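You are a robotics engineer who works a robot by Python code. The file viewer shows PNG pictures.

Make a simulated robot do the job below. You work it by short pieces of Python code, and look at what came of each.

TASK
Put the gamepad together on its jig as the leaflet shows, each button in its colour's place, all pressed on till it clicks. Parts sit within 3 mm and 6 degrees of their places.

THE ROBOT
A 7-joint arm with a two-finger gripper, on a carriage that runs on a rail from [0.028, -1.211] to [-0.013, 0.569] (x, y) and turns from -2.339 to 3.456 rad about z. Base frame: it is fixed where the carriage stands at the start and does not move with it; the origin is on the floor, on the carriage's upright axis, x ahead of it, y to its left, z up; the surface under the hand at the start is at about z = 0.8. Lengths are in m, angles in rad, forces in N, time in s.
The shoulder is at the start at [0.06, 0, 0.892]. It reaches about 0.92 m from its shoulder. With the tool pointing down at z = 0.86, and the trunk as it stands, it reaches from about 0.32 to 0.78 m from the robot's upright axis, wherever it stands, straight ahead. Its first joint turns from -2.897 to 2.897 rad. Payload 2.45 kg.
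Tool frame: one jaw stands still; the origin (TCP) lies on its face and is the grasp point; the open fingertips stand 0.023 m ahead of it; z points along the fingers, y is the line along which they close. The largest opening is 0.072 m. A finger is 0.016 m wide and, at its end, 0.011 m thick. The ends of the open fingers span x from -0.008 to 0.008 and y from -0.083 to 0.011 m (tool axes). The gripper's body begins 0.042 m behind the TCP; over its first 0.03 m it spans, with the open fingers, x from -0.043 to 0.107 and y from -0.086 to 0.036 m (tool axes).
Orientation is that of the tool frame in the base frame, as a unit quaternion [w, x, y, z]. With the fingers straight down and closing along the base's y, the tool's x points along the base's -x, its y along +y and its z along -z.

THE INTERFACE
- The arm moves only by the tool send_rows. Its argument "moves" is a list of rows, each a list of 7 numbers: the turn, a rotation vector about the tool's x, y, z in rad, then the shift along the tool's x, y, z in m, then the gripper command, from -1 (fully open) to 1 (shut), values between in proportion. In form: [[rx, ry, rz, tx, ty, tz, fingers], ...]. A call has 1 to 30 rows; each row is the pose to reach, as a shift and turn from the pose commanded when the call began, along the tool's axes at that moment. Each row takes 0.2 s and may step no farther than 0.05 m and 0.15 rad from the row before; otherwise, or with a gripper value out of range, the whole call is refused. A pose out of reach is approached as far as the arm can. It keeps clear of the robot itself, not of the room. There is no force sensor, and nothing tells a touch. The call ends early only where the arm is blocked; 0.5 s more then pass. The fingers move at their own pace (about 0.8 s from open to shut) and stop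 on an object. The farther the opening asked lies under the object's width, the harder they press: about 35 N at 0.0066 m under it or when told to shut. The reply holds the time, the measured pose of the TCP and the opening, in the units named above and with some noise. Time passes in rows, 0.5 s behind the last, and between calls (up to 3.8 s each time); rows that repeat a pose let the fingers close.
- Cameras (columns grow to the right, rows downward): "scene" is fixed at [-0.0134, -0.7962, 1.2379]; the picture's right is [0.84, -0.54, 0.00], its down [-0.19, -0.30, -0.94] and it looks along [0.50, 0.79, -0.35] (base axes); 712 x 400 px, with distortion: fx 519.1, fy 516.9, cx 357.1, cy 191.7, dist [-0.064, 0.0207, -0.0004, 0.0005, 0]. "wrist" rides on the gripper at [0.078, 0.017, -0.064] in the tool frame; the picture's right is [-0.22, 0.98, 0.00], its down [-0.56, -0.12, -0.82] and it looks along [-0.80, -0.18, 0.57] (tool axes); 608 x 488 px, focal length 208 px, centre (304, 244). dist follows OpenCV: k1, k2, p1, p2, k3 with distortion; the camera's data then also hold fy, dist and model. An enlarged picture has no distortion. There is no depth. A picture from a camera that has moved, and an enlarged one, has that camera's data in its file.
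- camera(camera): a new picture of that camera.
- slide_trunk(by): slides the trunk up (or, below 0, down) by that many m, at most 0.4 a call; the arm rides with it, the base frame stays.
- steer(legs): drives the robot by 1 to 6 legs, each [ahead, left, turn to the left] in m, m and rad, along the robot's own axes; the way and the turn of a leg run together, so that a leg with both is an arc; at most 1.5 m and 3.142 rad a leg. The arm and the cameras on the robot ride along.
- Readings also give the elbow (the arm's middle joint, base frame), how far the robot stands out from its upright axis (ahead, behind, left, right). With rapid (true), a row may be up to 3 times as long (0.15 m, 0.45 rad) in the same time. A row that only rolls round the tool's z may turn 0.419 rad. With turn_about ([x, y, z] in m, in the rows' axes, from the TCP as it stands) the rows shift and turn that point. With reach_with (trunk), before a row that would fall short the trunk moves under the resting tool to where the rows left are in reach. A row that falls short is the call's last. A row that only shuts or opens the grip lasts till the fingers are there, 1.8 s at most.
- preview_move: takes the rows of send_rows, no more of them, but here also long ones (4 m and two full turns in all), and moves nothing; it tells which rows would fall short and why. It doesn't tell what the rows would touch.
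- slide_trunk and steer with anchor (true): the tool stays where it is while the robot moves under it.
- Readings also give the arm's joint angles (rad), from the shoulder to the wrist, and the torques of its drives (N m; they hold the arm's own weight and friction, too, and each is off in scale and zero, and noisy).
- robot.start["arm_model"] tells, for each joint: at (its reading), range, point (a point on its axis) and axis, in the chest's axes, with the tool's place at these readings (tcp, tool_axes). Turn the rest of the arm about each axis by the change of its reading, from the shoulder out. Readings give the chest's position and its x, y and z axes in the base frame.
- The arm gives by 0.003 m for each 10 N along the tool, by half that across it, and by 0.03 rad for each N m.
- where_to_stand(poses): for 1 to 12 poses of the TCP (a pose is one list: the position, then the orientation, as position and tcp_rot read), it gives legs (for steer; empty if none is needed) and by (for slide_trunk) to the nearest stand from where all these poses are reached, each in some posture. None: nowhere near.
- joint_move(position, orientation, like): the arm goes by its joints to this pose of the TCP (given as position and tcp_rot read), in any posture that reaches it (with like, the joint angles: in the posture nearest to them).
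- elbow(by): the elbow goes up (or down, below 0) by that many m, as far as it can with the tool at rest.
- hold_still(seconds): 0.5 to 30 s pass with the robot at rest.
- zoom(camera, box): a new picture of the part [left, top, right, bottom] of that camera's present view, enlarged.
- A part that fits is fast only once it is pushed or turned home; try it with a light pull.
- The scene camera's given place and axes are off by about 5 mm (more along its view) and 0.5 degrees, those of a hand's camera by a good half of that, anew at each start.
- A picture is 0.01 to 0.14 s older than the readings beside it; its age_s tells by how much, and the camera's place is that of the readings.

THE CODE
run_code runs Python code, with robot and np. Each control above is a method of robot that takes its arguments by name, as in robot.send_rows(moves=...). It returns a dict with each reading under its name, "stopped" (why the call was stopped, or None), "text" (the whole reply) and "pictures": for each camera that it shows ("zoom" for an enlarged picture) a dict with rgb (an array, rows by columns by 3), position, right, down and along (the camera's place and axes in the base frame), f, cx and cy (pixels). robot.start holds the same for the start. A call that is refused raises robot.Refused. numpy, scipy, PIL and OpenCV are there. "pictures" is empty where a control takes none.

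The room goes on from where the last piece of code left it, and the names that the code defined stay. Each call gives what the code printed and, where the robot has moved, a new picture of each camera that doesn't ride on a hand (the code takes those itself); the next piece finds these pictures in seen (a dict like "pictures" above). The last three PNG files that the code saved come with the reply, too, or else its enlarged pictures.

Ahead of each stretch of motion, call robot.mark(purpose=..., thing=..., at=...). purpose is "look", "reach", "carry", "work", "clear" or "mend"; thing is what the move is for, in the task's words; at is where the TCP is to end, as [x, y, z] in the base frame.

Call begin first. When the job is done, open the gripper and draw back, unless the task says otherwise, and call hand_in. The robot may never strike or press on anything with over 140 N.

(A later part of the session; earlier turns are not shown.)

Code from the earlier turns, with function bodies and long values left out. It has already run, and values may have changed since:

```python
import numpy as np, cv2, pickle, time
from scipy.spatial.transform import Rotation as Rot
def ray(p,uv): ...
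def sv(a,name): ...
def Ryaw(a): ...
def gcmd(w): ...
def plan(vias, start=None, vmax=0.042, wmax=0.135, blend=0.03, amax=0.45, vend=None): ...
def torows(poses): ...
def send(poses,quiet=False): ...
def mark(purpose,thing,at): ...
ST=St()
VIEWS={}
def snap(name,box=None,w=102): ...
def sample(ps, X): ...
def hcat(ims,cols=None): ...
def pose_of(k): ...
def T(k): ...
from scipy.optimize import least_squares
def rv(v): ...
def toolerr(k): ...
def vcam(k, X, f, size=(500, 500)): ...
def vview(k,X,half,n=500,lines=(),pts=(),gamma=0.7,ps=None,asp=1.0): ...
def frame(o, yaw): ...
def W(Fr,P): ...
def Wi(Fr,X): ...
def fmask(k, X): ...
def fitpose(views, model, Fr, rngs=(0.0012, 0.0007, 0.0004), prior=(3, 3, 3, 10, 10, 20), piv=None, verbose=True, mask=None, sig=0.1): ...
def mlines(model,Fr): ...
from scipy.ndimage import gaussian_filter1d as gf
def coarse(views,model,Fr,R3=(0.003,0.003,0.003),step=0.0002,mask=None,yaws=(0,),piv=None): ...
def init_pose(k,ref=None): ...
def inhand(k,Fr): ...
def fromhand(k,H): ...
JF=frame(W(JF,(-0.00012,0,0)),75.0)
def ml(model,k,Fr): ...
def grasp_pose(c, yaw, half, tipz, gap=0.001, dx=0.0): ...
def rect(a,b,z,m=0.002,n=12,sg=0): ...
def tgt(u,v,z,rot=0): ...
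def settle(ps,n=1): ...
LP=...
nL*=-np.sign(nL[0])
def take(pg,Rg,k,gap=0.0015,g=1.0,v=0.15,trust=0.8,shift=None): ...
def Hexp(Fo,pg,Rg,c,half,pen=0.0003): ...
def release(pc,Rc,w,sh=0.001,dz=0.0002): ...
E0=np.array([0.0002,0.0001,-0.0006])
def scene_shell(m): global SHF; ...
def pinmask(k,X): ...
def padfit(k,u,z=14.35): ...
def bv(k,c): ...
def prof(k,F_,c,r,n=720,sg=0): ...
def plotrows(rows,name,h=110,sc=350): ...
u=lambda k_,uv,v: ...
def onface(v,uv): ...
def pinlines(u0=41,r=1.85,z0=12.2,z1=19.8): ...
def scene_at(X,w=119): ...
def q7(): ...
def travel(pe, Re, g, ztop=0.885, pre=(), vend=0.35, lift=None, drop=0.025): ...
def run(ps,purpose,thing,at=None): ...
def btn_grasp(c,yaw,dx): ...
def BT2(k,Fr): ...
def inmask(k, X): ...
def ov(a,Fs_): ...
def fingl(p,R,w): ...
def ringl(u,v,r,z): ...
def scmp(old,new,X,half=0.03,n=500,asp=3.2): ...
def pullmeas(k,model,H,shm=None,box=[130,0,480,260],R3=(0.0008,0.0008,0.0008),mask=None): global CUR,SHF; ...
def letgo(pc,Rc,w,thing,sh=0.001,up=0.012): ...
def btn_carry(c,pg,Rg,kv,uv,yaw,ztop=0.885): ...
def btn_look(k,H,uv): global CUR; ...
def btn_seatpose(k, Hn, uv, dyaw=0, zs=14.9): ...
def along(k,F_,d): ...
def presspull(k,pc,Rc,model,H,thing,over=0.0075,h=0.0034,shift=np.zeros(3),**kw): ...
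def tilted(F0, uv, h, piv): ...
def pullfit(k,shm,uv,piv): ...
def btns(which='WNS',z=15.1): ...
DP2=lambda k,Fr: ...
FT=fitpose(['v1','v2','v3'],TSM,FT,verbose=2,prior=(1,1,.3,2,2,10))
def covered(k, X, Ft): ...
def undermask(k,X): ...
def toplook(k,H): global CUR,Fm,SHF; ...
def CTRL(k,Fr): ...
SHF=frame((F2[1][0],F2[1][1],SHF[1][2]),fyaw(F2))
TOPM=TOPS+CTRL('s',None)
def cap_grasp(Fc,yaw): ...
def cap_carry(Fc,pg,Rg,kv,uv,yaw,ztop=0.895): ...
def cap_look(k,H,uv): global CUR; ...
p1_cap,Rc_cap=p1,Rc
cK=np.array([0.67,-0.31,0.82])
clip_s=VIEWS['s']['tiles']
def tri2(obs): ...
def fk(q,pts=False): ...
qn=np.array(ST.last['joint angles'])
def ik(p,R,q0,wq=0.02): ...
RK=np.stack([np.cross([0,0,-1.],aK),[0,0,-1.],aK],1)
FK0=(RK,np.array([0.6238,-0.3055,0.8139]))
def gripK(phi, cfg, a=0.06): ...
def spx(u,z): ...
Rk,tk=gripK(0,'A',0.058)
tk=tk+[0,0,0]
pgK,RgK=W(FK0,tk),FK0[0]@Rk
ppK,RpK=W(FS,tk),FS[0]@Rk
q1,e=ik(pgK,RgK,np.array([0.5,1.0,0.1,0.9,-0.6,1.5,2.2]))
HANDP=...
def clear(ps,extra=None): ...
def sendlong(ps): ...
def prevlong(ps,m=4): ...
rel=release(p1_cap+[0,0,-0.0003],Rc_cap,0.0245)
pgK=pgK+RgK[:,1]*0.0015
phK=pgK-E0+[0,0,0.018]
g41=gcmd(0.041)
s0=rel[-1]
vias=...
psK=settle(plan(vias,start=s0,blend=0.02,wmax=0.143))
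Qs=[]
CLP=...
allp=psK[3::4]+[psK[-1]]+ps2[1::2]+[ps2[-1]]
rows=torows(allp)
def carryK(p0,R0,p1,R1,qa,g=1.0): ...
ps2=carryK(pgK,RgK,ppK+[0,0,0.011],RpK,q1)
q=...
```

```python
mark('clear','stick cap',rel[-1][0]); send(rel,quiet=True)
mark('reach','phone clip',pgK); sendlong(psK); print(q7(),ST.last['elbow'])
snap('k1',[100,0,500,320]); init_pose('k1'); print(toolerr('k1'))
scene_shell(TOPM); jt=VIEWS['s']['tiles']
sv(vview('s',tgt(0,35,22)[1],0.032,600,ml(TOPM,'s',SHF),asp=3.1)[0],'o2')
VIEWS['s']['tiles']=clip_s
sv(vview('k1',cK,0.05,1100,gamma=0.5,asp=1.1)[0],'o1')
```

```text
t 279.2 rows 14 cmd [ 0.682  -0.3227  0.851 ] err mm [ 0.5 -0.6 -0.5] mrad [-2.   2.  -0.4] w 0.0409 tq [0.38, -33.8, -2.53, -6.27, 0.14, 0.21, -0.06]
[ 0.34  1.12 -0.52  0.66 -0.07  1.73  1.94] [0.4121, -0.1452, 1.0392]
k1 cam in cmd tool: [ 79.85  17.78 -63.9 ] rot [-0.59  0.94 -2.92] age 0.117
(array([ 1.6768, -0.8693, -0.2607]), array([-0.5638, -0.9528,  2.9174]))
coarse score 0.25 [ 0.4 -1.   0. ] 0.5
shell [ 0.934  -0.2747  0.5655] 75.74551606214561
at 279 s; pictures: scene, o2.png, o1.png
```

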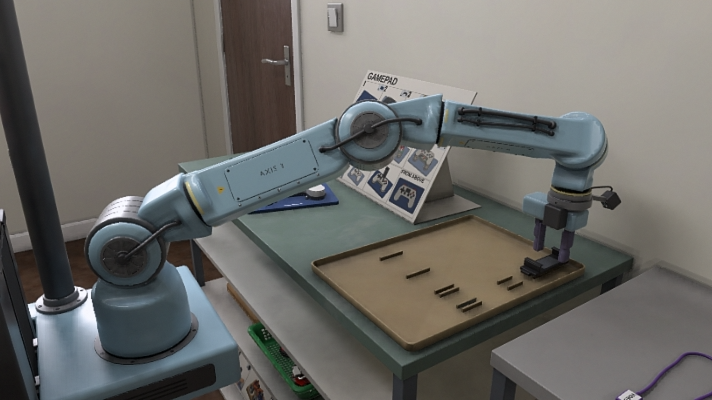

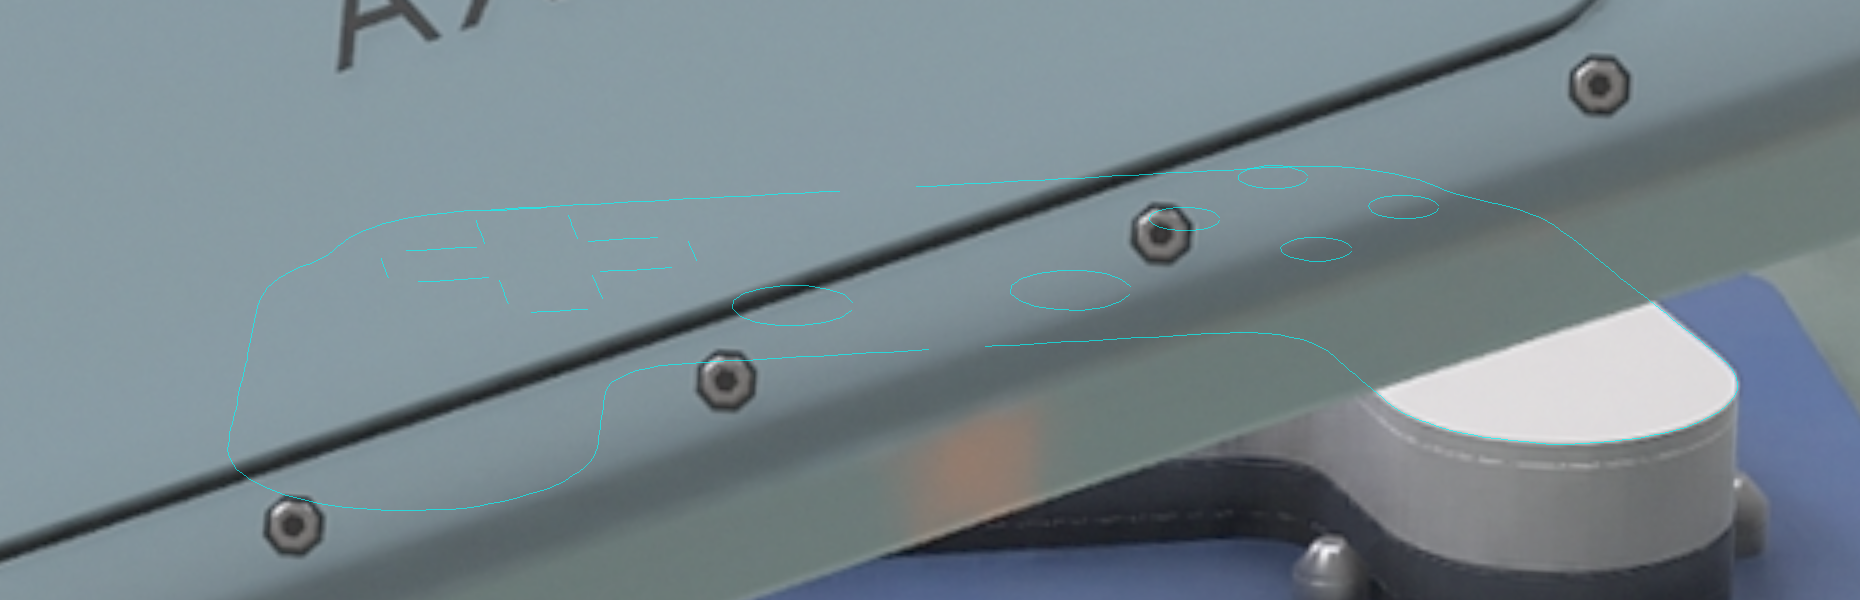

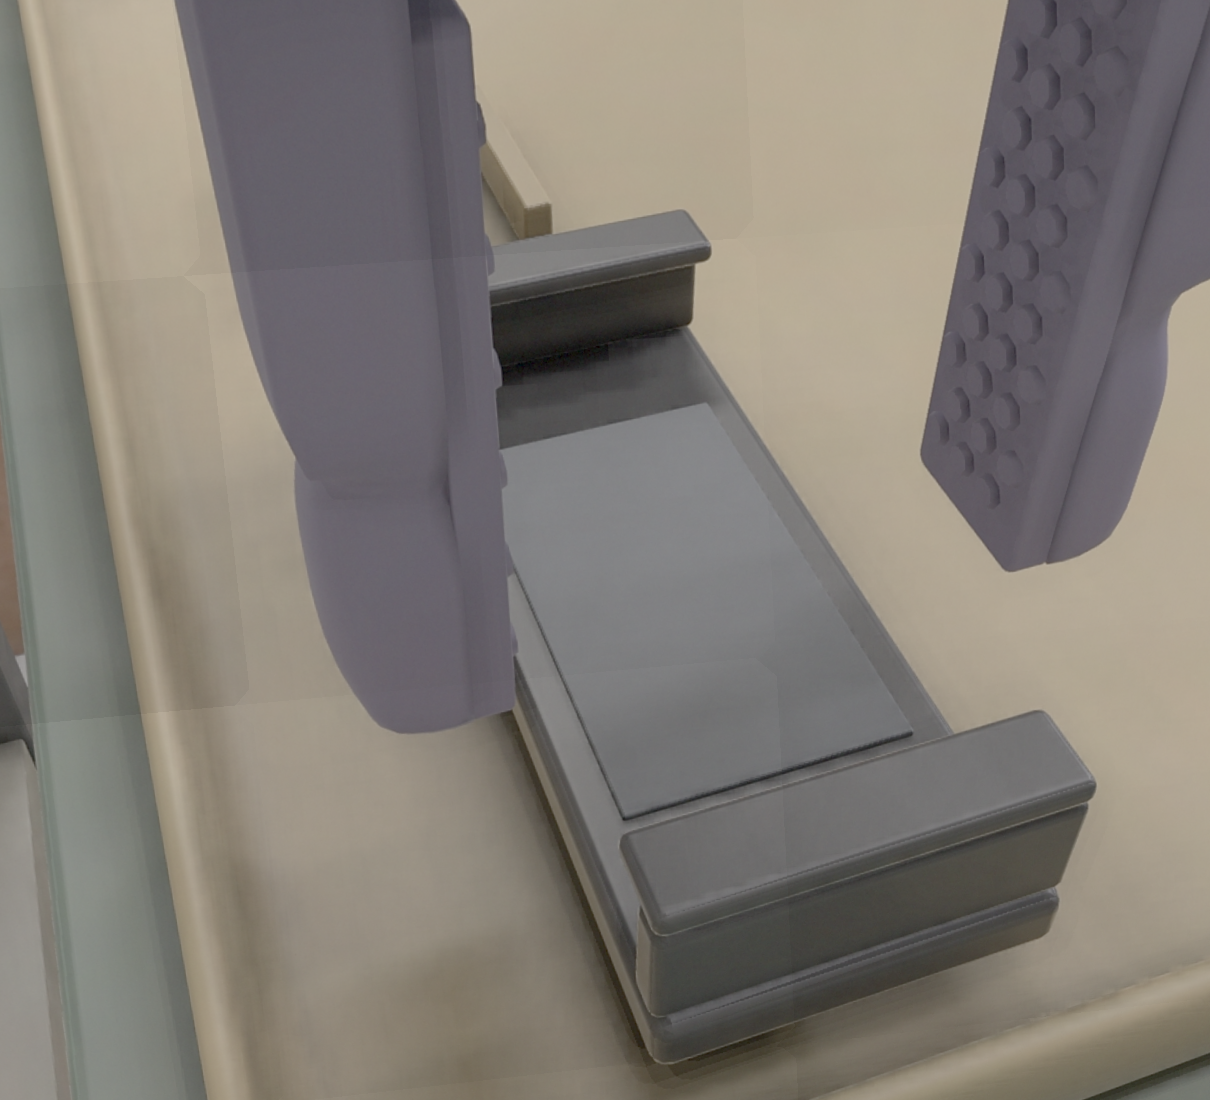

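```python
SHF=frame(W(JF,np.array([0.6,0.4,0.565])*1e-3),75.05)
KD=dict(W=34.,T=5.4,L=88.4,za=9.2,tw=4.,ll=7.4,Yw=14.3,Yl=16.4,Wt=18.,Tt=5.,Lt=7.5,Wp=24.5,p0=26.,p1=71.,yp=3.4,r=0.9,rt=0.5)
def kboxes(d):
    w=d['W']/2;t=d['T']/2
    return [((-w,-t,0),(w,t,d['L']),d['r'],'plate'),((-w,-d['Yw'],d['za']),(w,-t,d['za']+d['tw']),d['r'],'wl'),((-w,-d['Yl'],d['za']),(w,-d['Yw'],d['za']+d['ll']),d['r'],'ll'),
      ((-w,-d['Yw'],d['L']-d['tw']),(w,-t,d['L']),d['r'],'wu'),((-w,-d['Yl'],d['L']-d['ll']),(w,-d['Yw'],d['L']),d['r'],'lu'),((-d['Wt']/2,-d['Tt']/2,-d['Lt']),(d['Wt']/2,d['Tt']/2,0.5),d['rt'],'tab'),((-d['Wp']/2,-d['yp'],d['p0']),(d['Wp']/2,-t,d['p1']),0.05,'pad')]
def kedges(d,c,sel=None):
    # silhouette edges of the rounded boxes as seen from c (clip frame, mm): core point, tangent, outward direction, radius
    out=[];ids=[]
    B=kboxes(d)
    if sel is None:
        sel=[]
        for bi,(lo,hi,r,nm) in enumerate(B):
            lo=np.array(lo)+r;hi=np.array(hi)-r
            for ax in range(3):
                i,j=[a for a in range(3) if a!=ax]
                if hi[ax]-lo[ax]<2: continue
                for si in(0,1):
                    for sj in(0,1):
                        vi=c[i]>hi[i] if si else c[i]<lo[i]; vj=c[j]>hi[j] if sj else c[j]<lo[j]
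                        if vi!=vj:
                            n=int(np.clip((hi[ax]-lo[ax])/2,3,24))
                            sel+=[(bi,ax,i,j,si,sj,f) for f in np.linspace(0.08,0.92,n)]
    P_=np.zeros((len(sel),3));Tg=P_.copy();O=P_.copy();rr=np.zeros(len(sel))
    for m,(bi,ax,i,j,si,sj,f) in enumerate(sel):
        lo,hi,r,nm=B[bi]; P_[m,ax]=lo[ax]+r+f*(hi[ax]-lo[ax]-2*r); P_[m,i]=hi[i]-r if si else lo[i]+r; P_[m,j]=hi[j]-r if sj else lo[j]+r
        Tg[m,ax]=1; O[m,i]=2*si-1; O[m,j]=2*sj-1; rr[m]=r
    return P_,Tg,O,rr,sel
def hit(c,X,lo,hi,t1=1.0,t0=0.0):
    d=X-c; a=(np.array(lo)-c)/d; b=(np.array(hi)-c)/d; tn=np.minimum(a,b).max(1); tf=np.maximum(a,b).min(1); return (tn<tf)&(tn<t1)&(tf>t0)
def kobs(k,F_,d,rng,cam=None):
    c=pose_of(k)[1]; cl=Wi(F_,c)*1e3; P_,Tg,O,rr,sel=kedges(d,cl)
    N=np.cross(P_-cl,Tg); N/=np.linalg.norm(N,axis=1,keepdims=True)
    B=kboxes(d); ctr=np.array([(np.array(B[s[0]][0])+B[s[0]][1])/2 for s in sel]); N*=np.sign((N*(P_-ctr)).sum(1))[:,None]
    X=P_+N*rr[:,None]; ok=np.ones(len(X),bool); ispad=np.array([s[0]==6 for s in sel])
    for bi,(lo,hi,r,nm) in enumerate(B[:6]):
        own=np.array([s[0]==bi for s in sel])
        front=hit(cl,X,np.array(lo)-0.2,np.array(hi)+0.2,0.995); behind=hit(cl,X+N*0.9,lo,hi,5)
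        ok&=own|np.where(ispad,~(front&(bi>0)),~(front|behind))
    Xw=W(F_,X*1e-3); ok&=fmask(k,Xw)
    if k=='s' and cam: ok&=cam(k,Xw)
    Nw=N@F_[0].T; Tw=Tg@F_[0].T; s=np.linspace(-rng,rng,41)
    C=np.mean([sample(T(k),Xw[:,None]+s[None,:,None]*Nw[:,None]+o*0.0001*Tw[:,None]) for o in(-2,-1,0,1,2)],0); ok&=~np.isnan(C).any((1,2))
    G=gf(np.nan_to_num(C).mean(-1),max(1.5,0.00008/(s[1]-s[0])),axis=1,order=1,mode='nearest'); G=np.where(ispad[:,None],-G,np.abs(G))
    i=np.clip(G.argmax(1),1,39); a_=np.arange(len(X)); u,v,w=G[a_,i-1],G[a_,i],G[a_,i+1]; dd=np.clip(0.5*(u-w)/(u-2*v+w-1e-9),-1,1)
    ok&=(i>1)&(i<39)&(v>0.15); E=Xw+(s[i]+dd*(s[1]-s[0]))[:,None]*Nw
    n=np.cross(E-c,Tw); n/=np.linalg.norm(n,axis=1,keepdims=True); n*=np.sign((n*Nw).sum(1))[:,None]
    return dict(k=k,sel=[s_ for s_,o in zip(sel,ok) if o],n=n[ok],c=c,X=Xw[ok],E=E[ok])
def kfit(views,F_,d,free=(),freecam={},rngs=(0.0015,0.0008,0.0005,0.0004),prior=(3,3,3,30,30,30),piv=(0,0,0.05),cam=None,verbose=1):
    d=dict(d); d0=dict(d); piv=np.array(piv); F0=F_; x=np.zeros(6+len(free)+3*len(freecam)); c0={k:VIEWS[k]['c'].copy() for k in freecam}
    def un(x):
        R=F0[0]@rv(x[3:6]*1e-3); Fx=(R,W(F0,piv+x[:3]*1e-3)-R@piv); dd=dict(d0)
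        for i,n_ in enumerate(free): dd[n_]=d0[n_]+x[6+i]
        return Fx,dd,{k:c0[k]+x[6+len(free)+3*i:9+len(free)+3*i]*1e-3 for i,k in enumerate(freecam)}
    pr=np.r_[prior,[1.0]*len(free),np.repeat([freecam[k] for k in freecam],3)]
    for rng in rngs:
        Fx,dd,cs=un(x)
        for k in cs: VIEWS[k]['c']=cs[k]
        ob=[kobs(k,Fx,dd,rng,cam) for k in views]; ob=[o for o in ob if len(o['sel'])]
        def res(x):
            Fx,dd,cs=un(x); out=[]
            for o in ob:
                P_,_,_,rr,_=kedges(dd,None,o['sel']); out.append(((W(Fx,P_*1e-3)-cs.get(o['k'],o['c']))*o['n']).sum(1)*1e3+rr)
            return np.concatenate(out)
        for it in range(3):
            r=res(x); wt=1/np.sqrt(1+(r/max(rng*150,0.08))**2)/0.3; s=least_squares(lambda x:np.r_[res(x)*wt,x/pr],x); x=s.x
    Fx,dd,cs=un(x); r=res(x); sd=np.sqrt(np.diag(np.linalg.inv(s.jac.T@s.jac)))
    for k in cs: VIEWS[k]['c']=cs[k]
    if verbose:
        print('d',np.round(x[:6],2),'sd',np.round(sd[:6],2),{n_:(round(dd[n_],2),round(sd[6+i],2)) for i,n_ in enumerate(free)},np.round(x[6+len(free):],2)); i=0
        for o in ob: n_=len(o['sel']); print('  ',o['k'],n_,'inl %.2f'%np.mean(np.abs(r[i:i+n_])<0.15)); i+=n_
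    return Fx,dd,ob
def kshow(k,F_,d,X,half,n,asp=1.0,ob=None):
    o=kobs(k,F_,d,0.0006); return vview(k,X,half,n,pts=[o['X']] if len(o['X']) else [],gamma=0.5,asp=asp)[0]
FK,KD1,_=kfit(['s','v1','v2','k1'],FK0,KD,free=('W','T','L','za','Yl','ll','Wp','p0','p1','yp','Wt','Lt','Tt','tw'),freecam={'k1':1.0},rngs=(0.002,0.0012,0.0008,0.0005,0.0004))
print(FK[1],np.round(FK[0],4),toolerr('k1'))
sv(hcat([kshow('k1',FK,KD1,cK+[0.008,0,0],0.045,900),kshow('s',FK,KD1,cK,0.045,900)]),'o1')
```

```text
d [-0.06  0.08 -0.31  4.39  0.31  5.06] sd [0.06 0.05 0.13 1.69 1.5  3.17] {'W': (np.float64(33.17), np.float64(0.15)), 'T': (np.float64(5.89), np.float64(0.15)), 'L': (np.float64(89.18), np.float64(0.2)), 'za': (np.float64(9.37), np.float64(0.17)), 'Yl': (np.float64(16.78), np.float64(0.11)), 'll': (np.float64(7.62), np.float64(0.21)), 'Wp': (np.float64(25.1), np.float64(0.16)), 'p0': (np.float64(26.32), np.float64(0.17)), 'p1': (np.float64(71.02), np.float64(0.22)), 'yp': (np.float64(4.21), np.float64(0.13)), 'Wt': (np.float64(17.94), np.float64(0.37)), 'Lt': (np.float64(7.29), np.float64(0.17)), 'Tt': (np.float64(4.96), np.float64(0.34)), 'tw': (np.float64(3.86), np.float64(0.3))} [-1.43  0.59 -0.11]
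   s 142 inl 0.61
   v1 57 inl 0.63
   v2 108 inl 0.76
   k1 128 inl 0.88
[ 0.6235 -0.3054  0.8136] [[ 0.0241  0.0043  0.9997]
 [-0.9997  0.0052  0.0241]
 [-0.0051 -1.      0.0044]] (array([ 0.2443, -0.2814, -0.3703]), array([-0.5638, -0.9528,  2.9174]))
at 279 s; pictures: o1.png
```

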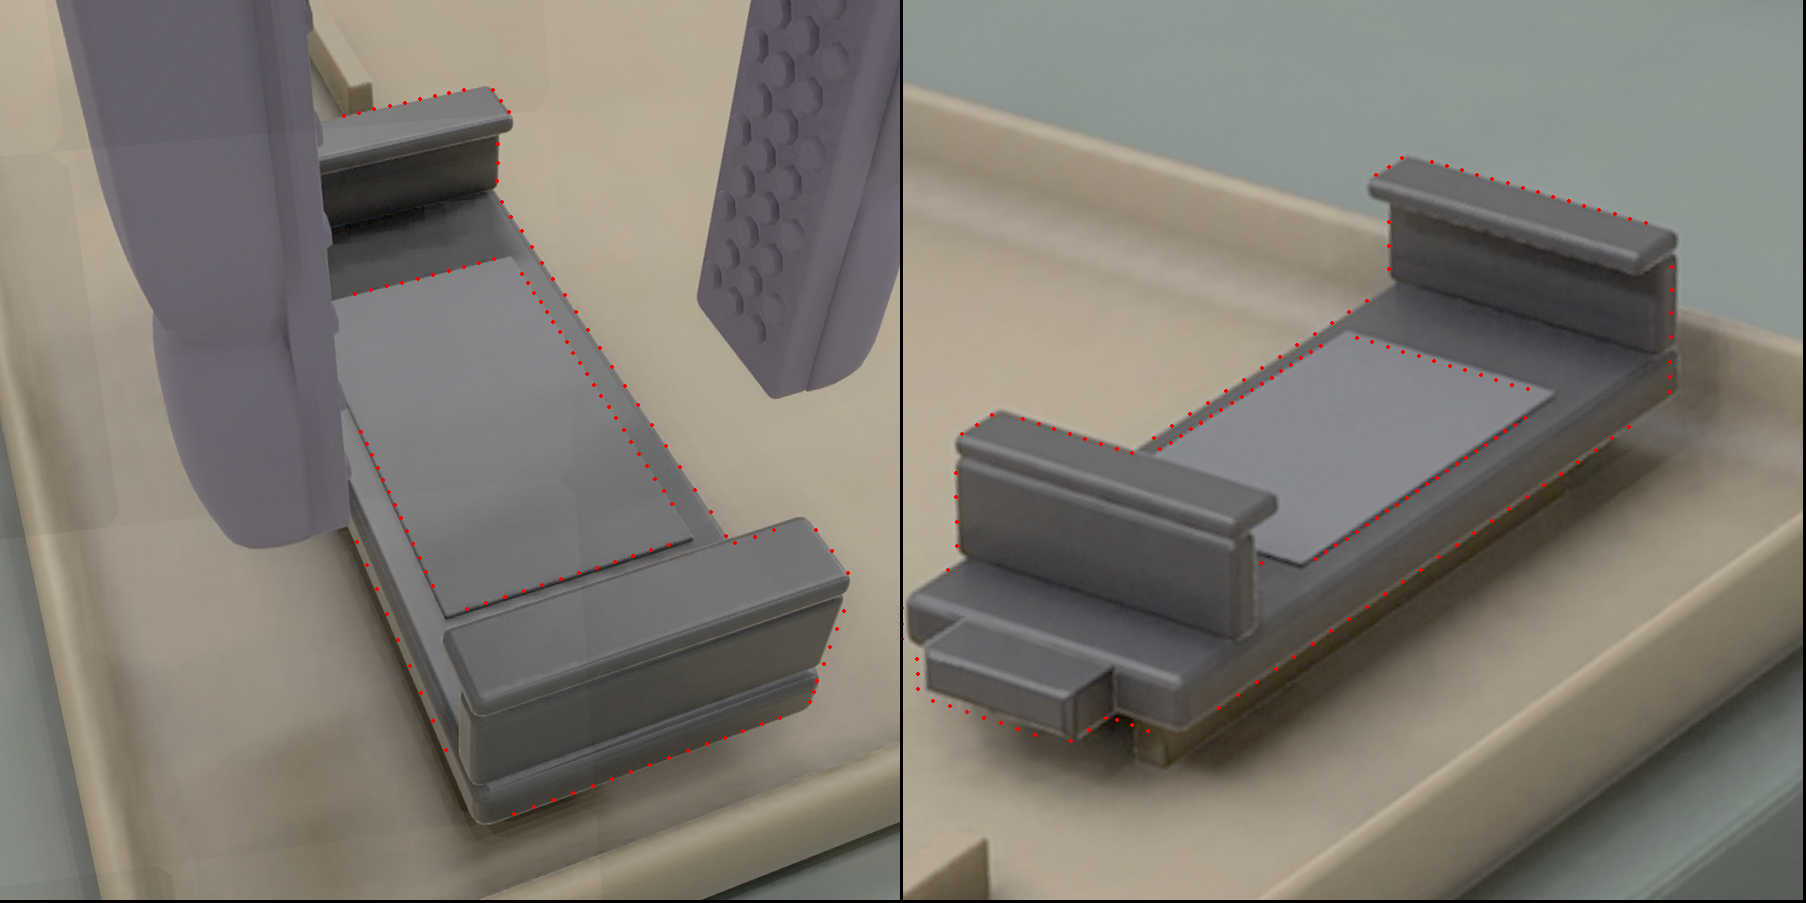

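```python
sc0=VIEWS['s']['c'].copy(); v1c=VIEWS['v1']['c'].copy()
VIEWS['s']['c']=sc0-[0.0006,-0.0002,0]
FK,KD1,_=kfit(['s','v1','v2','k1','g1'],(RK,FK[1]),KD1,free=('W','T','L','za','Yl','ll','Wp','p0','p1','yp','Wt','Lt','Tt','tw','r'),freecam={'k1':1.0,'s':1.0,'v1':0.4},rngs=(0.001,0.0008,0.0005,0.0004),prior=(2,2,2,1,10,1))
print(FK[1],np.round(FK[0],4),toolerr('k1'))
sv(hcat([kshow('k1',FK,KD1,cK+[0.008,0,0],0.045,900),kshow('s',FK,KD1,cK,0.045,900)]),'o1')
sv(hcat([kshow('v1',FK,KD1,FK[1]+[0.005,0,0],0.028,600),kshow('v2',FK,KD1,FK[1]+[0.005,0,0],0.028,600),kshow('s',FK,KD1,FK[1]+[0.005,0,0],0.025,600)]),'o2')
sK=VIEWS['s']['c'].copy(); VIEWS['s']['c']=sc0; VIEWS['v1']['c']=v1c
```

```text
d [ 0.17  0.12 -0.34 -0.25 -2.22  0.39] sd [0.16 0.09 0.15 0.77 1.5  0.92] {'W': (np.float64(33.73), np.float64(0.21)), 'T': (np.float64(6.43), np.float64(0.16)), 'L': (np.float64(89.23), np.float64(0.23)), 'za': (np.float64(9.13), np.float64(0.16)), 'Yl': (np.float64(16.91), np.float64(0.13)), 'll': (np.float64(7.99), np.float64(0.18)), 'Wp': (np.float64(25.12), np.float64(0.16)), 'p0': (np.float64(26.38), np.float64(0.15)), 'p1': (np.float64(71.86), np.float64(0.22)), 'yp': (np.float64(4.02), np.float64(0.09)), 'Wt': (np.float64(18.19), np.float64(0.34)), 'Lt': (np.float64(7.05), np.float64(0.17)), 'Tt': (np.float64(4.79), np.float64(0.27)), 'tw': (np.float64(4.28), np.float64(0.24)), 'r': (np.float64(1.98), np.float64(0.29))} [-0.68  0.   -0.77 -0.07 -0.35 -0.55 -0.09 -0.11 -0.17]
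   s 147 inl 0.72
   v1 55 inl 0.89
   v2 104 inl 0.93
   k1 114 inl 0.94
   g1 168 inl 0.81
[ 0.6232 -0.3057  0.8135] [[ 0.0267 -0.0003  0.9996]
 [-0.9996  0.0004  0.0267]
 [-0.0004 -1.     -0.0002]] (array([-0.4405, -0.2776, -1.138 ]), array([-0.5638, -0.9528,  2.9174]))
at 279 s; pictures: o1.png, o2.png
```

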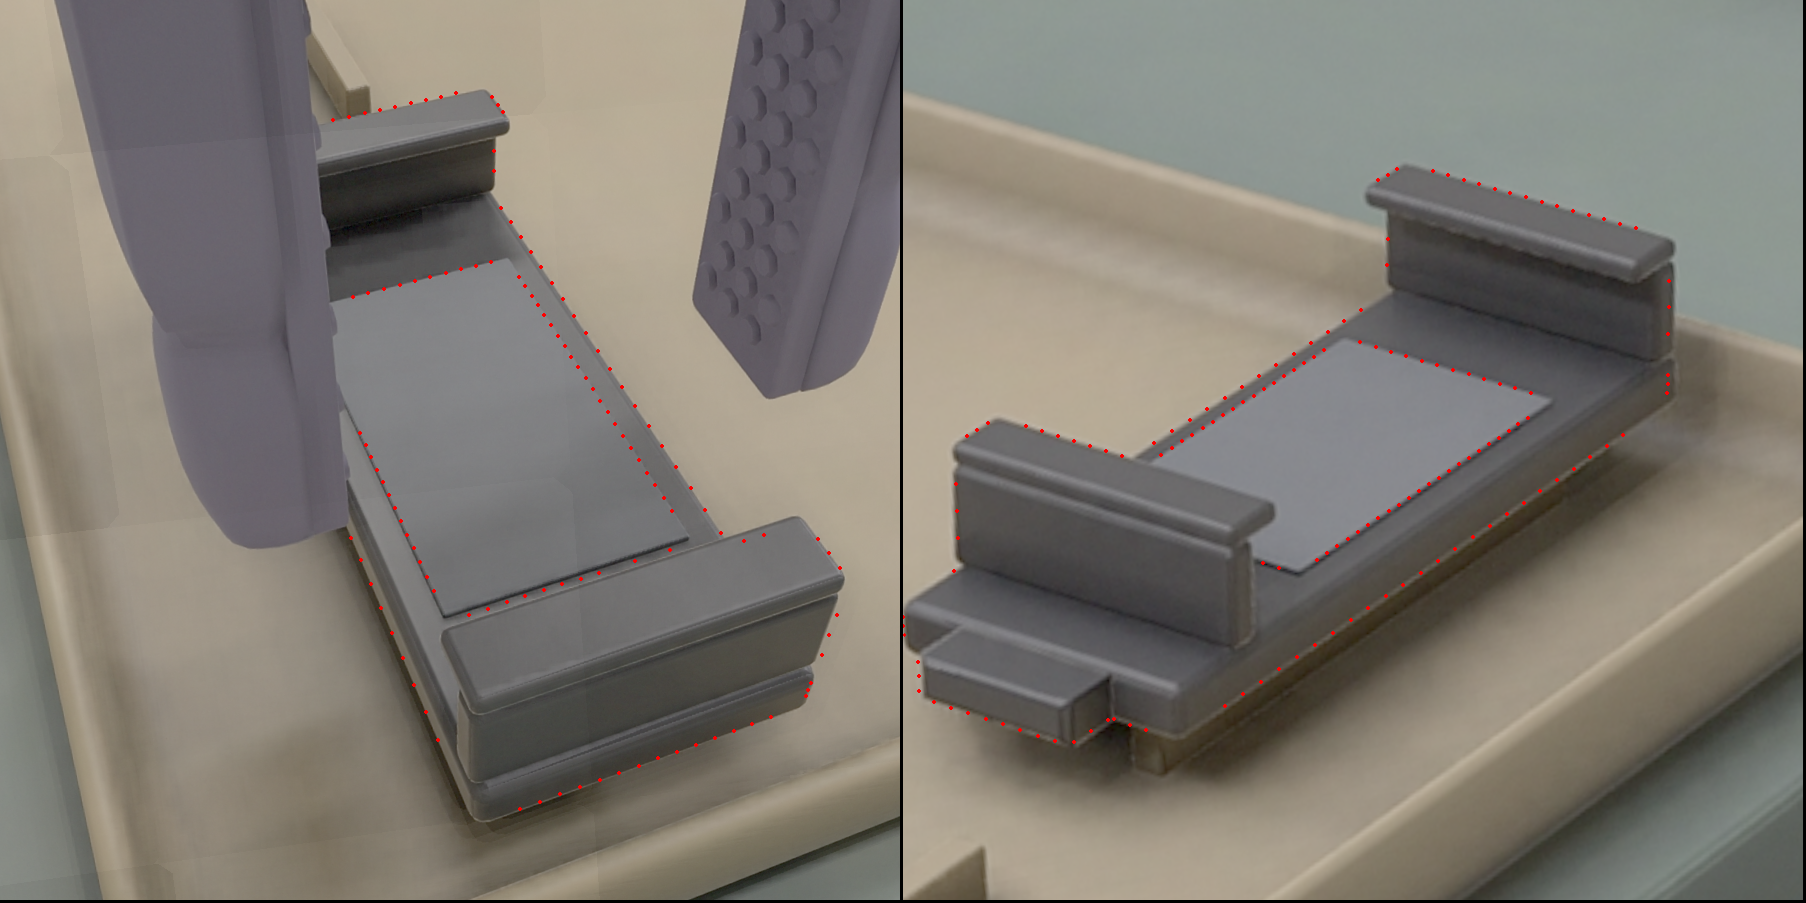

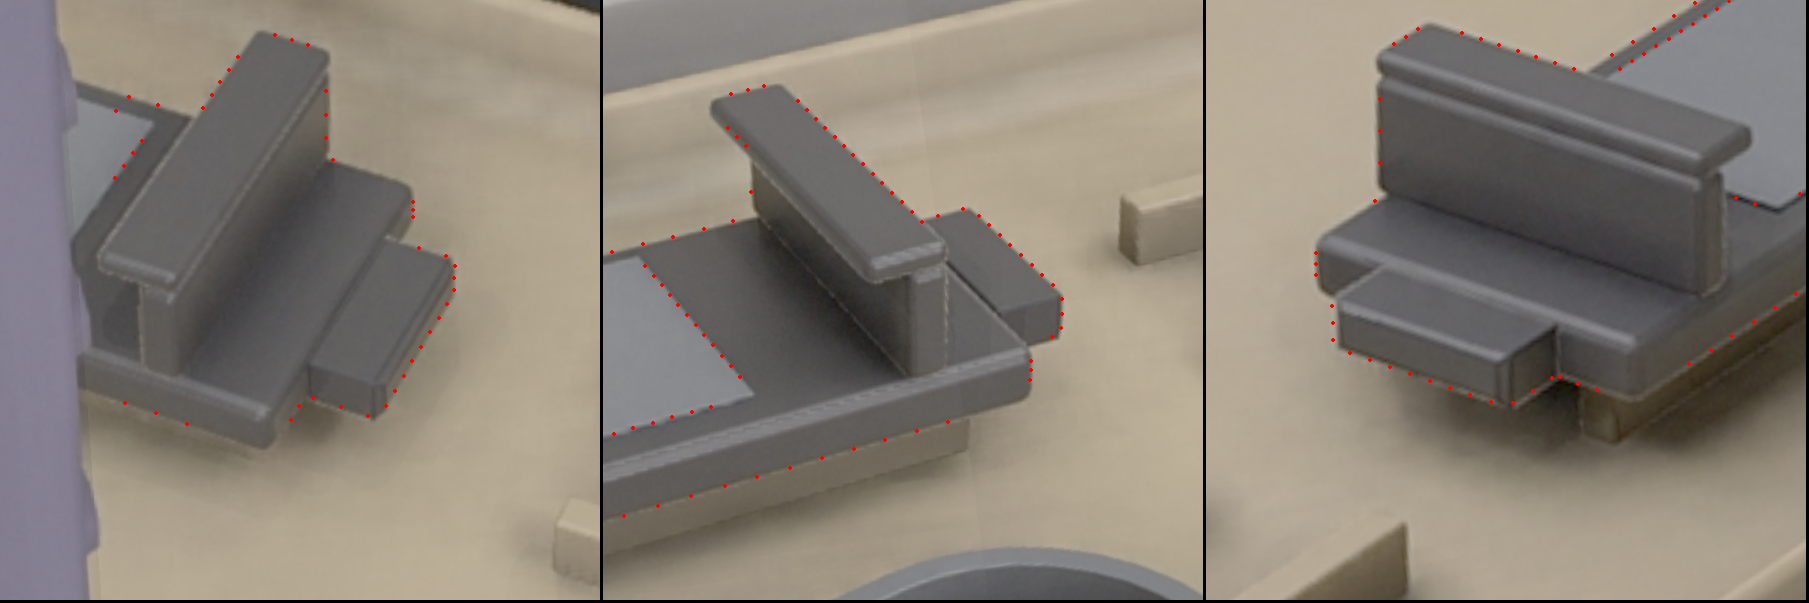

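```python
_kb=kboxes
def kboxes(d):
    B=_kb(d); lo,hi,r,nm=B[6]; B[6]=(lo,(hi[0],lo[1]+0.11,hi[2]),0.05,nm); return B
KD1.update(r=0.95,W=33.1,T=5.7,Yl=16.6,ll=7.4,tw=3.9,p1=71.2,L=88.8,yp=3.9)
VIEWS['s']['c']=sK.copy()
FK,KD1,_=kfit(['s','v1','v2','k1','g1'],FK,KD1,free=('W','T','L','za','Yl','ll','Wp','p0','p1','yp','Wt','Lt','Tt'),freecam={'k1':1.0,'s':1.0,'v1':0.4,'g1':0.4},rngs=(0.0008,0.0005,0.0004,0.0004),prior=(2,2,2,1,10,1))
print(FK[1],np.round(FK[0],4),toolerr('k1'))
sv(hcat([kshow('k1',FK,KD1,cK+[0.008,0,0],0.045,900),kshow('s',FK,KD1,cK,0.045,900)]),'o1')
VIEWS['s']['c']=sc0; VIEWS['v1']['c']=v1c
# the socket, from the views of the top shell
def socket(h,v0,a,b,ai,bi):
    L=[]
    for (x,y,sg) in((a,b,0),(ai,bi,0)):
        L+=[(e[0]+[0,v0*1e-3,0],e[1],0,'sock') for e in rect(x*1e-3,y*1e-3,h*1e-3,m=0.0025 if x==a else 0.0005,n=10)]
    return L
for e in rect(0.013,0.006,0.0085): print(e[3],e[0][0],e[0][-1])
```

```text
d [ 0.12  0.09  0.2   0.03 -0.4  -0.01] sd [0.27 0.19 0.18 0.78 1.38 0.92] {'W': (np.float64(33.58), np.float64(0.12)), 'T': (np.float64(5.6), np.float64(0.12)), 'L': (np.float64(88.97), np.float64(0.16)), 'za': (np.float64(8.97), np.float64(0.13)), 'Yl': (np.float64(16.44), np.float64(0.08)), 'll': (np.float64(7.87), np.float64(0.11)), 'Wp': (np.float64(25.69), np.float64(0.11)), 'p0': (np.float64(26.02), np.float64(0.13)), 'p1': (np.float64(71.37), np.float64(0.19)), 'yp': (np.float64(3.85), np.float64(0.06)), 'Wt': (np.float64(18.24), np.float64(0.32)), 'Lt': (np.float64(7.25), np.float64(0.14)), 'Tt': (np.float64(4.85), np.float64(0.26))} [ 0.3  -0.15  0.16  0.04  0.18 -0.22 -0.13 -0.08 -0.07 -0.08  0.09  0.08]
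   s 153 inl 0.80
   v1 61 inl 0.90
   v2 107 inl 0.81
   k1 128 inl 0.91
   g1 176 inl 0.74
[ 0.6234 -0.3058  0.8134] [[ 0.0271 -0.0002  0.9996]
 [-0.9996  0.0004  0.0271]
 [-0.0004 -1.     -0.0002]] (array([-0.1447, -0.4235, -0.978 ]), array([-0.5638, -0.9528,  2.9174]))
T [-0.011   0.006   0.0085] [0.011  0.006  0.0085]
R [0.013  0.004  0.0085] [ 0.013  -0.004   0.0085]
B [ 0.011  -0.006   0.0085] [-0.011  -0.006   0.0085]
L [-0.013  -0.004   0.0085] [-0.013   0.004   0.0085]
at 279 s; pictures: o1.png
```

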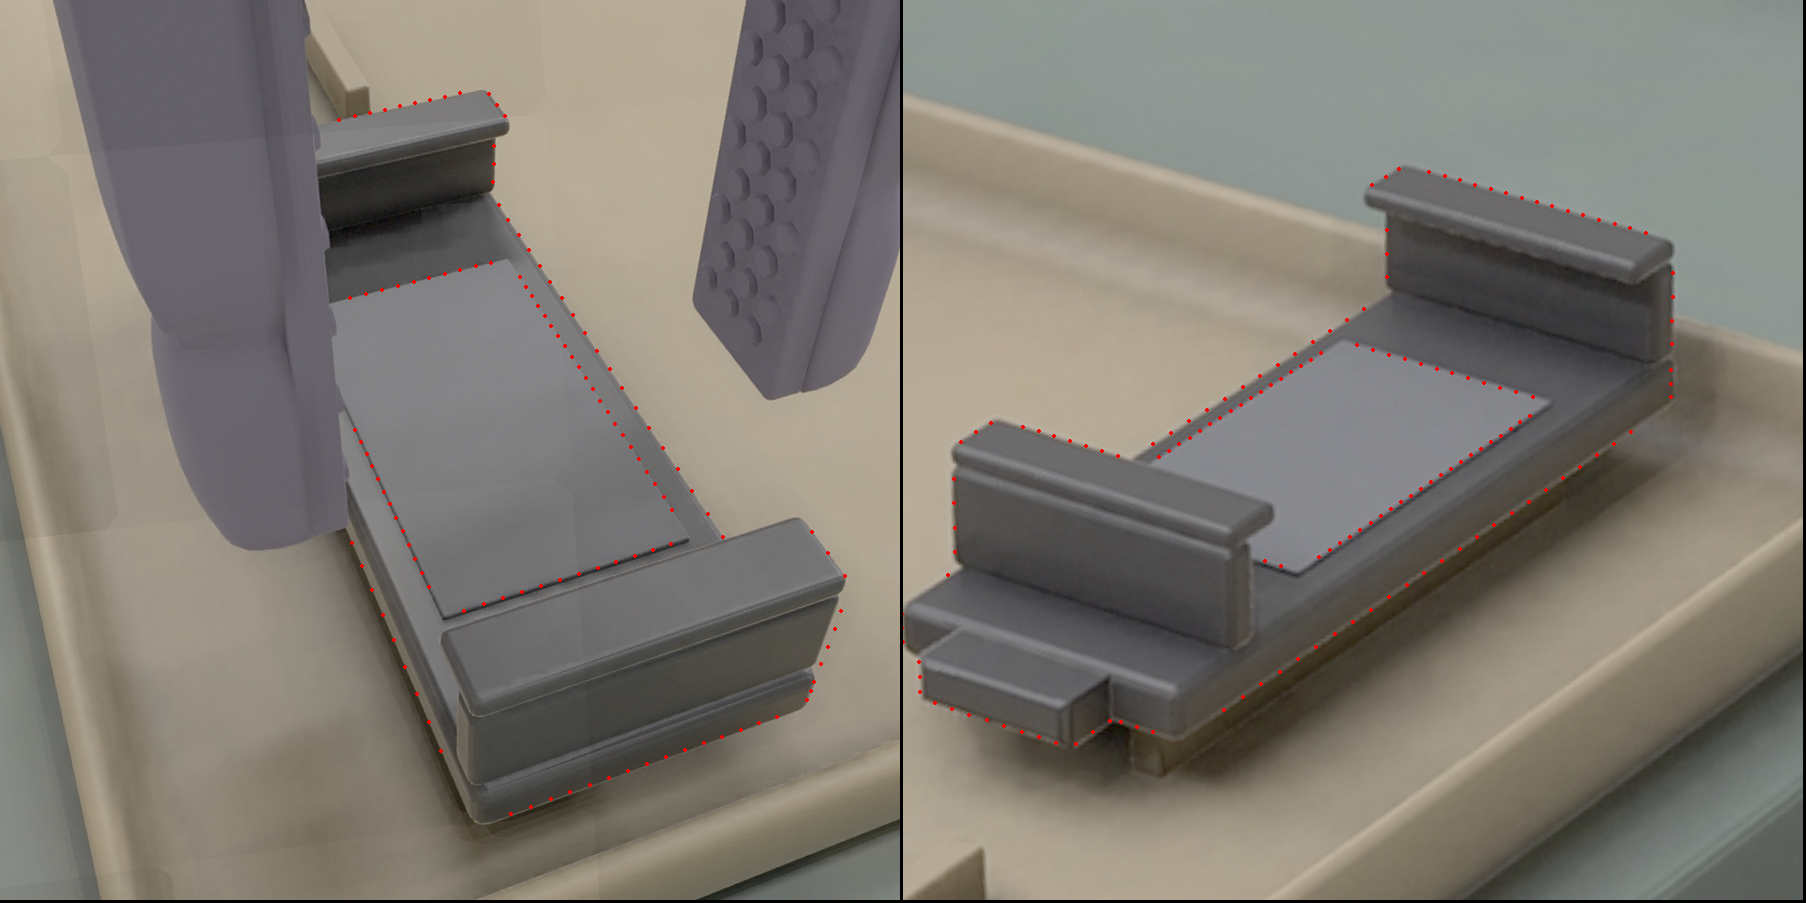

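```python
def slotm(a,b): return [(e[0],e[1],1,e[3]) for e in rect(a*1e-3,b*1e-3,0,m=0.0007,n=10)]
Fsl=(FT[0],W(FT,(0,0.0583,0.0085)))
Fsl=coarse(['v1','v2','v3','g1'],slotm(9.5,3.0),Fsl,(0.001,0.0015,0.002))
Fsl=fitpose(['v1','v2','v3','g1'],slotm(9.5,3.0),Fsl,rngs=(0.0008,0.0005),prior=(1,1,1,.1,.1,.1),verbose=2); print(Wi(FT,Fsl[1])*1e3)
sv(hcat([vview(k,Fsl[1],0.016,480,mlines(slotm(9.5,3.0),Fsl),gamma=1.0)[0] for k in('v1','v2','v3','g1')]),'o1')
```

```text
coarse score 0.99 [ 0.  -0.5 -0.8] 0
d [-0.04  0.08  0.16 -0.    0.    0.  ] sd [0.06 0.06 0.08 0.1  0.1  0.1 ] n 160 inl 0.95
   v1 T 10 / 10 med 0.02 inl 1.00
   v1 R 10 / 10 med -0.01 inl 1.00
   v1 B 10 / 10 med -0.06 inl 1.00
   v1 L 10 / 10 med -0.02 inl 1.00
   v2 T 10 / 10 med -0.01 inl 1.00
   v2 R 10 / 10 med -0.01 inl 1.00
   v2 B 10 / 10 med 0.03 inl 1.00
   v2 L 10 / 10 med -0.06 inl 1.00
   v3 T 10 / 10 med 0.05 inl 1.00
   v3 R 10 / 10 med -0.04 inl 0.90
   v3 B 10 / 10 med -0.03 inl 1.00
   v3 L 10 / 10 med -0.04 inl 1.00
   g1 T 10 / 10 med -0.05 inl 1.00
   g1 R 10 / 10 med -0.13 inl 0.40
   g1 B 10 / 10 med 0.08 inl 0.90
   g1 L 10 / 10 med 0.03 inl 1.00
[-0.0369 57.8845  7.8645]
at 279 s; pictures: o1.png
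```

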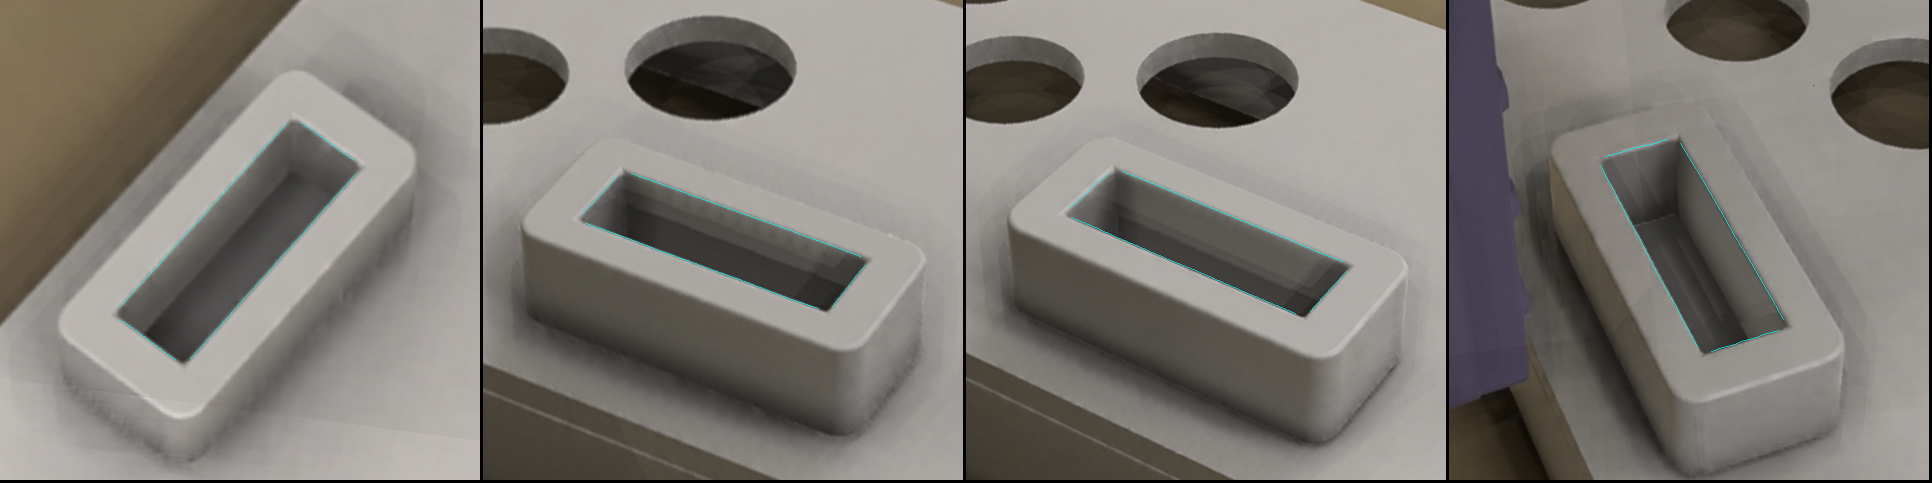

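```python
VIEWS['s']['c']=sK.copy()
v=vcam('s',cK,900/2/0.045,(900,900))
def onz(v,u,z):
    d=ray(v,np.array(u,float)); return v['position']+d*(z-v['position'][2])/d[2]
print('rail -y',[np.round(Wi(FK,onz(v,(x-903,y),0.8035))*1e3,1) for x,y in((1165,773),(1133,762))])
VIEWS['s']['c']=sc0
v=vcam('v2',FK[1]+[0.005,0,0],600/2/0.028,(600,600)); print('rail +y',[np.round(Wi(FK,onz(v,(x-603,y),0.8035))*1e3,1) for x,y in((968,450),(610,548))])
```

```text
rail -y [array([11.2,  9.9,  5.3]), array([7.3, 9.9, 5.4])]
rail +y [array([-11.7,   9.9,   4.3]), array([-10.7,   9.9,  39.5])]
at 279 s; pictures: none, as the robot has not moved
```

```python
ywK=np.degrees(np.arctan2(FK[0][1,2],FK[0][0,2])); cg=W(FK,(0,0,0.058))
pg,Rg=grasp_pose(cg,ywK-180,0.0168,0.8075,gap=0.002)
mark('reach','phone clip',pg); take(pg,Rg,'k1',gap=0.002,shift=0.0015); print(q7())
HK=Hexp(FK,pg,Rg,cg,0.0168,pen=0.0004); print(HK[1]*1e3)
snap('k2',[100,0,500,320]); CUR='k2'; init_pose('k2'); print(toolerr('k2'))
Fk,_,_=kfit(['k2'],fromhand('k2',HK),KD1,rngs=(0.0015,0.001,0.0005,0.0004),prior=(2,2,2,20,20,20))
HK=inhand('k2',Fk); print(HK[1]*1e3,np.round(HK[0],4))
sv(kshow('k2',Fk,KD1,cK+[0.008,0,0],0.048,1000),'o1')
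```

```text
t 280.9 rows 5 cmd [ 0.6819 -0.3208  0.8314] err mm [ 0.8 -1.7 -0.1] mrad [-2.   2.   1.9] w 0.0329 tq [0.05, -34.63, -2.73, -6.18, 0.18, 0.11, -0.02]
[ 0.32  1.12 -0.51  0.71 -0.04  1.66  1.96]
[-58.    -16.4    17.096]
k2 cam in cmd tool: [ 79.24  17.16 -63.5 ] rot [-1.29  1.11 -3.76] age 0.102
(array([ 1.0486, -0.3787, -0.6885]), array([-1.2663, -1.1416,  3.7605]))
d [ 0.08 -0.31  0.18 -2.54  4.19 -8.07] sd [0.14 0.26 0.22 4.62 2.72 7.84] {} []
   k2 94 inl 0.88
[-57.8199 -16.5335  16.6593] [[-0.0042 -0.0028  1.    ]
 [ 1.      0.0077  0.0042]
 [-0.0077  1.      0.0027]]
at 281 s; pictures: scene, o1.png
```

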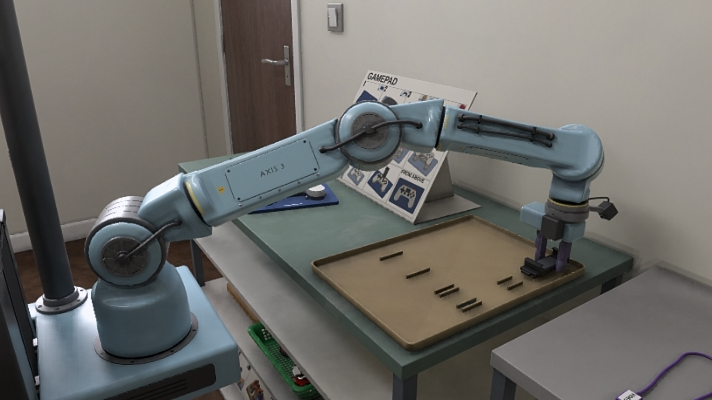

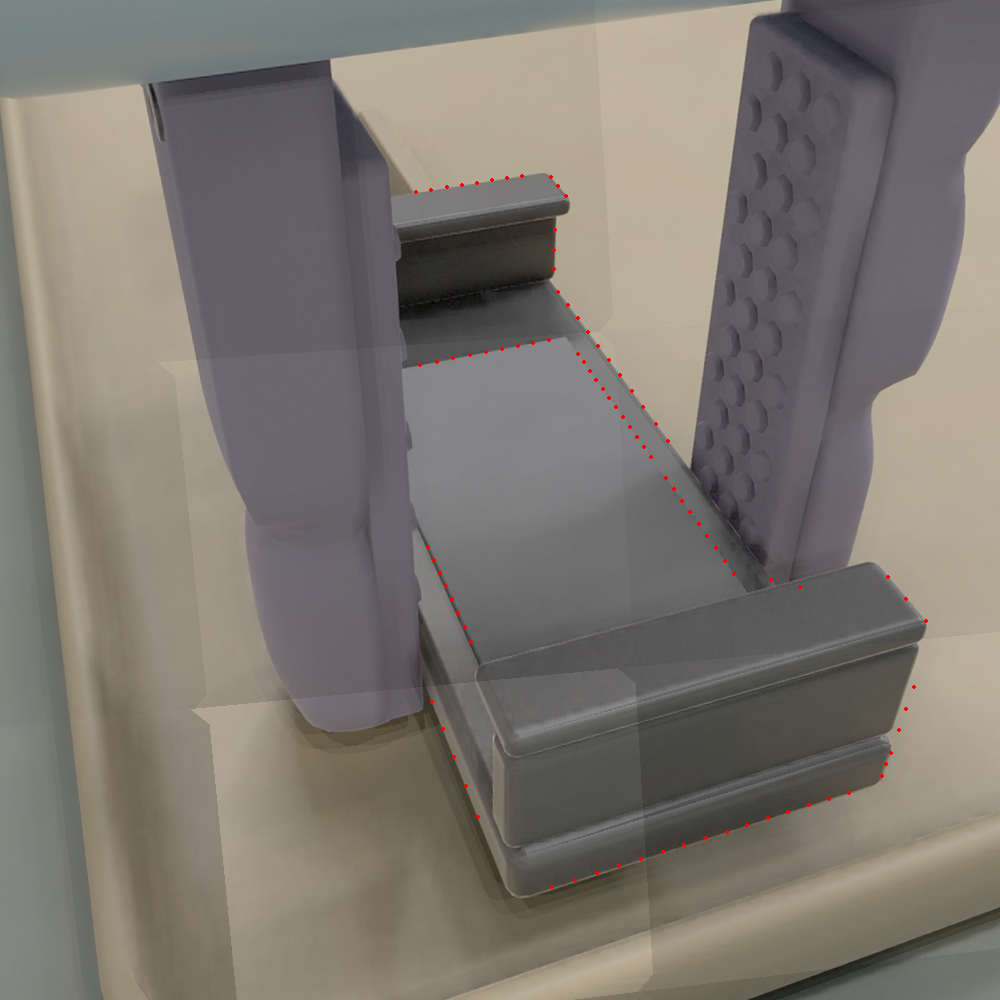

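```python
qn=np.array(ST.last['joint angles'])
HKn=(Rk.T,HK[1].copy())
Fh=tgt(0,57.9,44.0); Rh=Fh[0]@HKn[0].T; phv=Fh[1]-Rh@HKn[1]-E0
def carryK(p0,R0,p1,R1,qa,qb0,g=1.0):
    qa,_=ik(p0+[0,0,0.03],R0,qa); qb,_=ik(p1+[0,0,0.03],R1,np.array(qb0))
    vias=[(p0+[-0.006,0.002,0.035],R0,g,0.6)]
    P_=np.array([vias[0][0],[0.585,-0.16,0.925],[0.50,0.05,0.95],p1+[0,0,0.03]]); from scipy.interpolate import CubicSpline
    cs=CubicSpline([0,0.32,0.66,1],P_)
    for f in np.linspace(0,1,9)[1:-1]: vias.append((cs(f),fk(qa+(qb-qa)*f)[1],g))
    vias+=[(P_[-1],R1,g),(p1,R1,g,0.3)]
    return settle(plan(vias,start=(p0,R0,g),blend=0.03,wmax=0.125),2)
ps2=carryK(ST.p,ST.R,phv,Rh,qn,[0.0,0.5,0.2,2.3,1.55,1.6,-0.35]); print(len(ps2),clear(ps2[3:],CLP),phv)
q=qn.copy()
for i,(p,R,g) in enumerate(ps2):
    q,e=ik(p,R,q); J=fk(q,True)[2]; X=p+CLP@R.T
    if i%2==0 or i==len(ps2)-1: print(np.round(q,2),round(e,3),'elbow',np.round(J[3],2),'wrist',np.round(J[5],3),'clip low %.3f'%X[:,2].min(),'hand low %.3f'%(p+HANDP@R.T)[:,2].min(),'z',np.round(R[:,2],2))
print(robot.preview_move(moves=torows(ps2))['text'])
```

```text
26 (np.float64(0.093), np.float64(0.8449)) [0.4635 0.2607 0.9104]
[ 0.32  1.1  -0.51  0.72 -0.05  1.68  1.95] 0.0 elbow [ 0.41 -0.14  1.05] wrist [ 0.679 -0.32   1.027] clip low 0.824 hand low 0.822 z [ 0.  0. -1.]
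[ 0.32  0.98 -0.45  0.86 -0.02  1.69  1.82] 0.0 elbow [ 0.39 -0.13  1.09] wrist [ 0.657 -0.318  1.057] clip low 0.853 hand low 0.852 z [ 0.03  0.11 -0.99]
[ 0.35  0.87 -0.34  1.03  0.04  1.7   1.63] 0.0 elbow [ 0.37 -0.13  1.13] wrist [ 0.628 -0.316  1.067] clip low 0.866 hand low 0.867 z [ 0.07  0.3  -0.95]
[ 0.39  0.77 -0.23  1.22  0.12  1.69  1.43] 0.0 elbow [ 0.34 -0.13  1.16] wrist [ 0.598 -0.305  1.067] clip low 0.874 hand low 0.881 z [ 0.1   0.47 -0.88]
[ 0.44  0.67 -0.12  1.41  0.23  1.69  1.24] 0.0 elbow [ 0.31 -0.12  1.19] wrist [ 0.568 -0.286  1.061] clip low 0.879 hand low 0.895 z [ 0.13  0.63 -0.77]
[ 0.48  0.6  -0.02  1.6   0.35  1.68  1.03] 0.0 elbow [ 0.29 -0.12  1.21] wrist [ 0.539 -0.256  1.047] clip low 0.882 hand low 0.908 z [ 0.14  0.77 -0.63]
[0.5  0.53 0.09 1.81 0.52 1.66 0.79] 0.0 elbow [ 0.27 -0.11  1.22] wrist [ 0.509 -0.211  1.026] clip low 0.885 hand low 0.913 z [ 0.15  0.88 -0.46]
[0.49 0.48 0.2  2.03 0.75 1.63 0.53] 0.0 elbow [ 0.26 -0.1   1.23] wrist [ 0.478 -0.147  0.999] clip low 0.886 hand low 0.910 z [ 0.17  0.95 -0.28]
[0.42 0.46 0.29 2.2  1.01 1.58 0.26] 0.0 elbow [ 0.26 -0.08  1.24] wrist [ 0.451 -0.071  0.974] clip low 0.886 hand low 0.906 z [ 0.19  0.97 -0.13]
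[ 0.28  0.48  0.37  2.3   1.32  1.52 -0.01] 0.0 elbow [ 0.27 -0.05  1.23] wrist [0.429 0.011 0.953] clip low 0.882 hand low 0.902 z [ 0.22  0.97 -0.03]
[ 0.13  0.51  0.41  2.32  1.56  1.47 -0.18] 0.0 elbow [ 0.29 -0.01  1.23] wrist [0.418 0.075 0.942] clip low 0.875 hand low 0.898 z [ 0.25  0.97 -0.  ]
[ 0.11  0.58  0.42  2.32  1.6   1.48 -0.28] 0.0 elbow [ 0.31 -0.01  1.21] wrist [0.417 0.085 0.919] clip low 0.853 hand low 0.876 z [0.26 0.97 0.  ]
[ 0.1   0.6   0.42  2.33  1.6   1.48 -0.31] 0.0 elbow [ 0.32 -0.01  1.21] wrist [0.417 0.085 0.911] clip low 0.845 hand low 0.867 z [0.26 0.97 0.  ]
[ 0.1   0.6   0.42  2.33  1.6   1.48 -0.31] 0.0 elbow [ 0.32 -0.01  1.21] wrist [0.417 0.085 0.911] clip low 0.845 hand low 0.867 z [0.26 0.97 0.  ]
every row is in reach
at 281 s; pictures: scene
```

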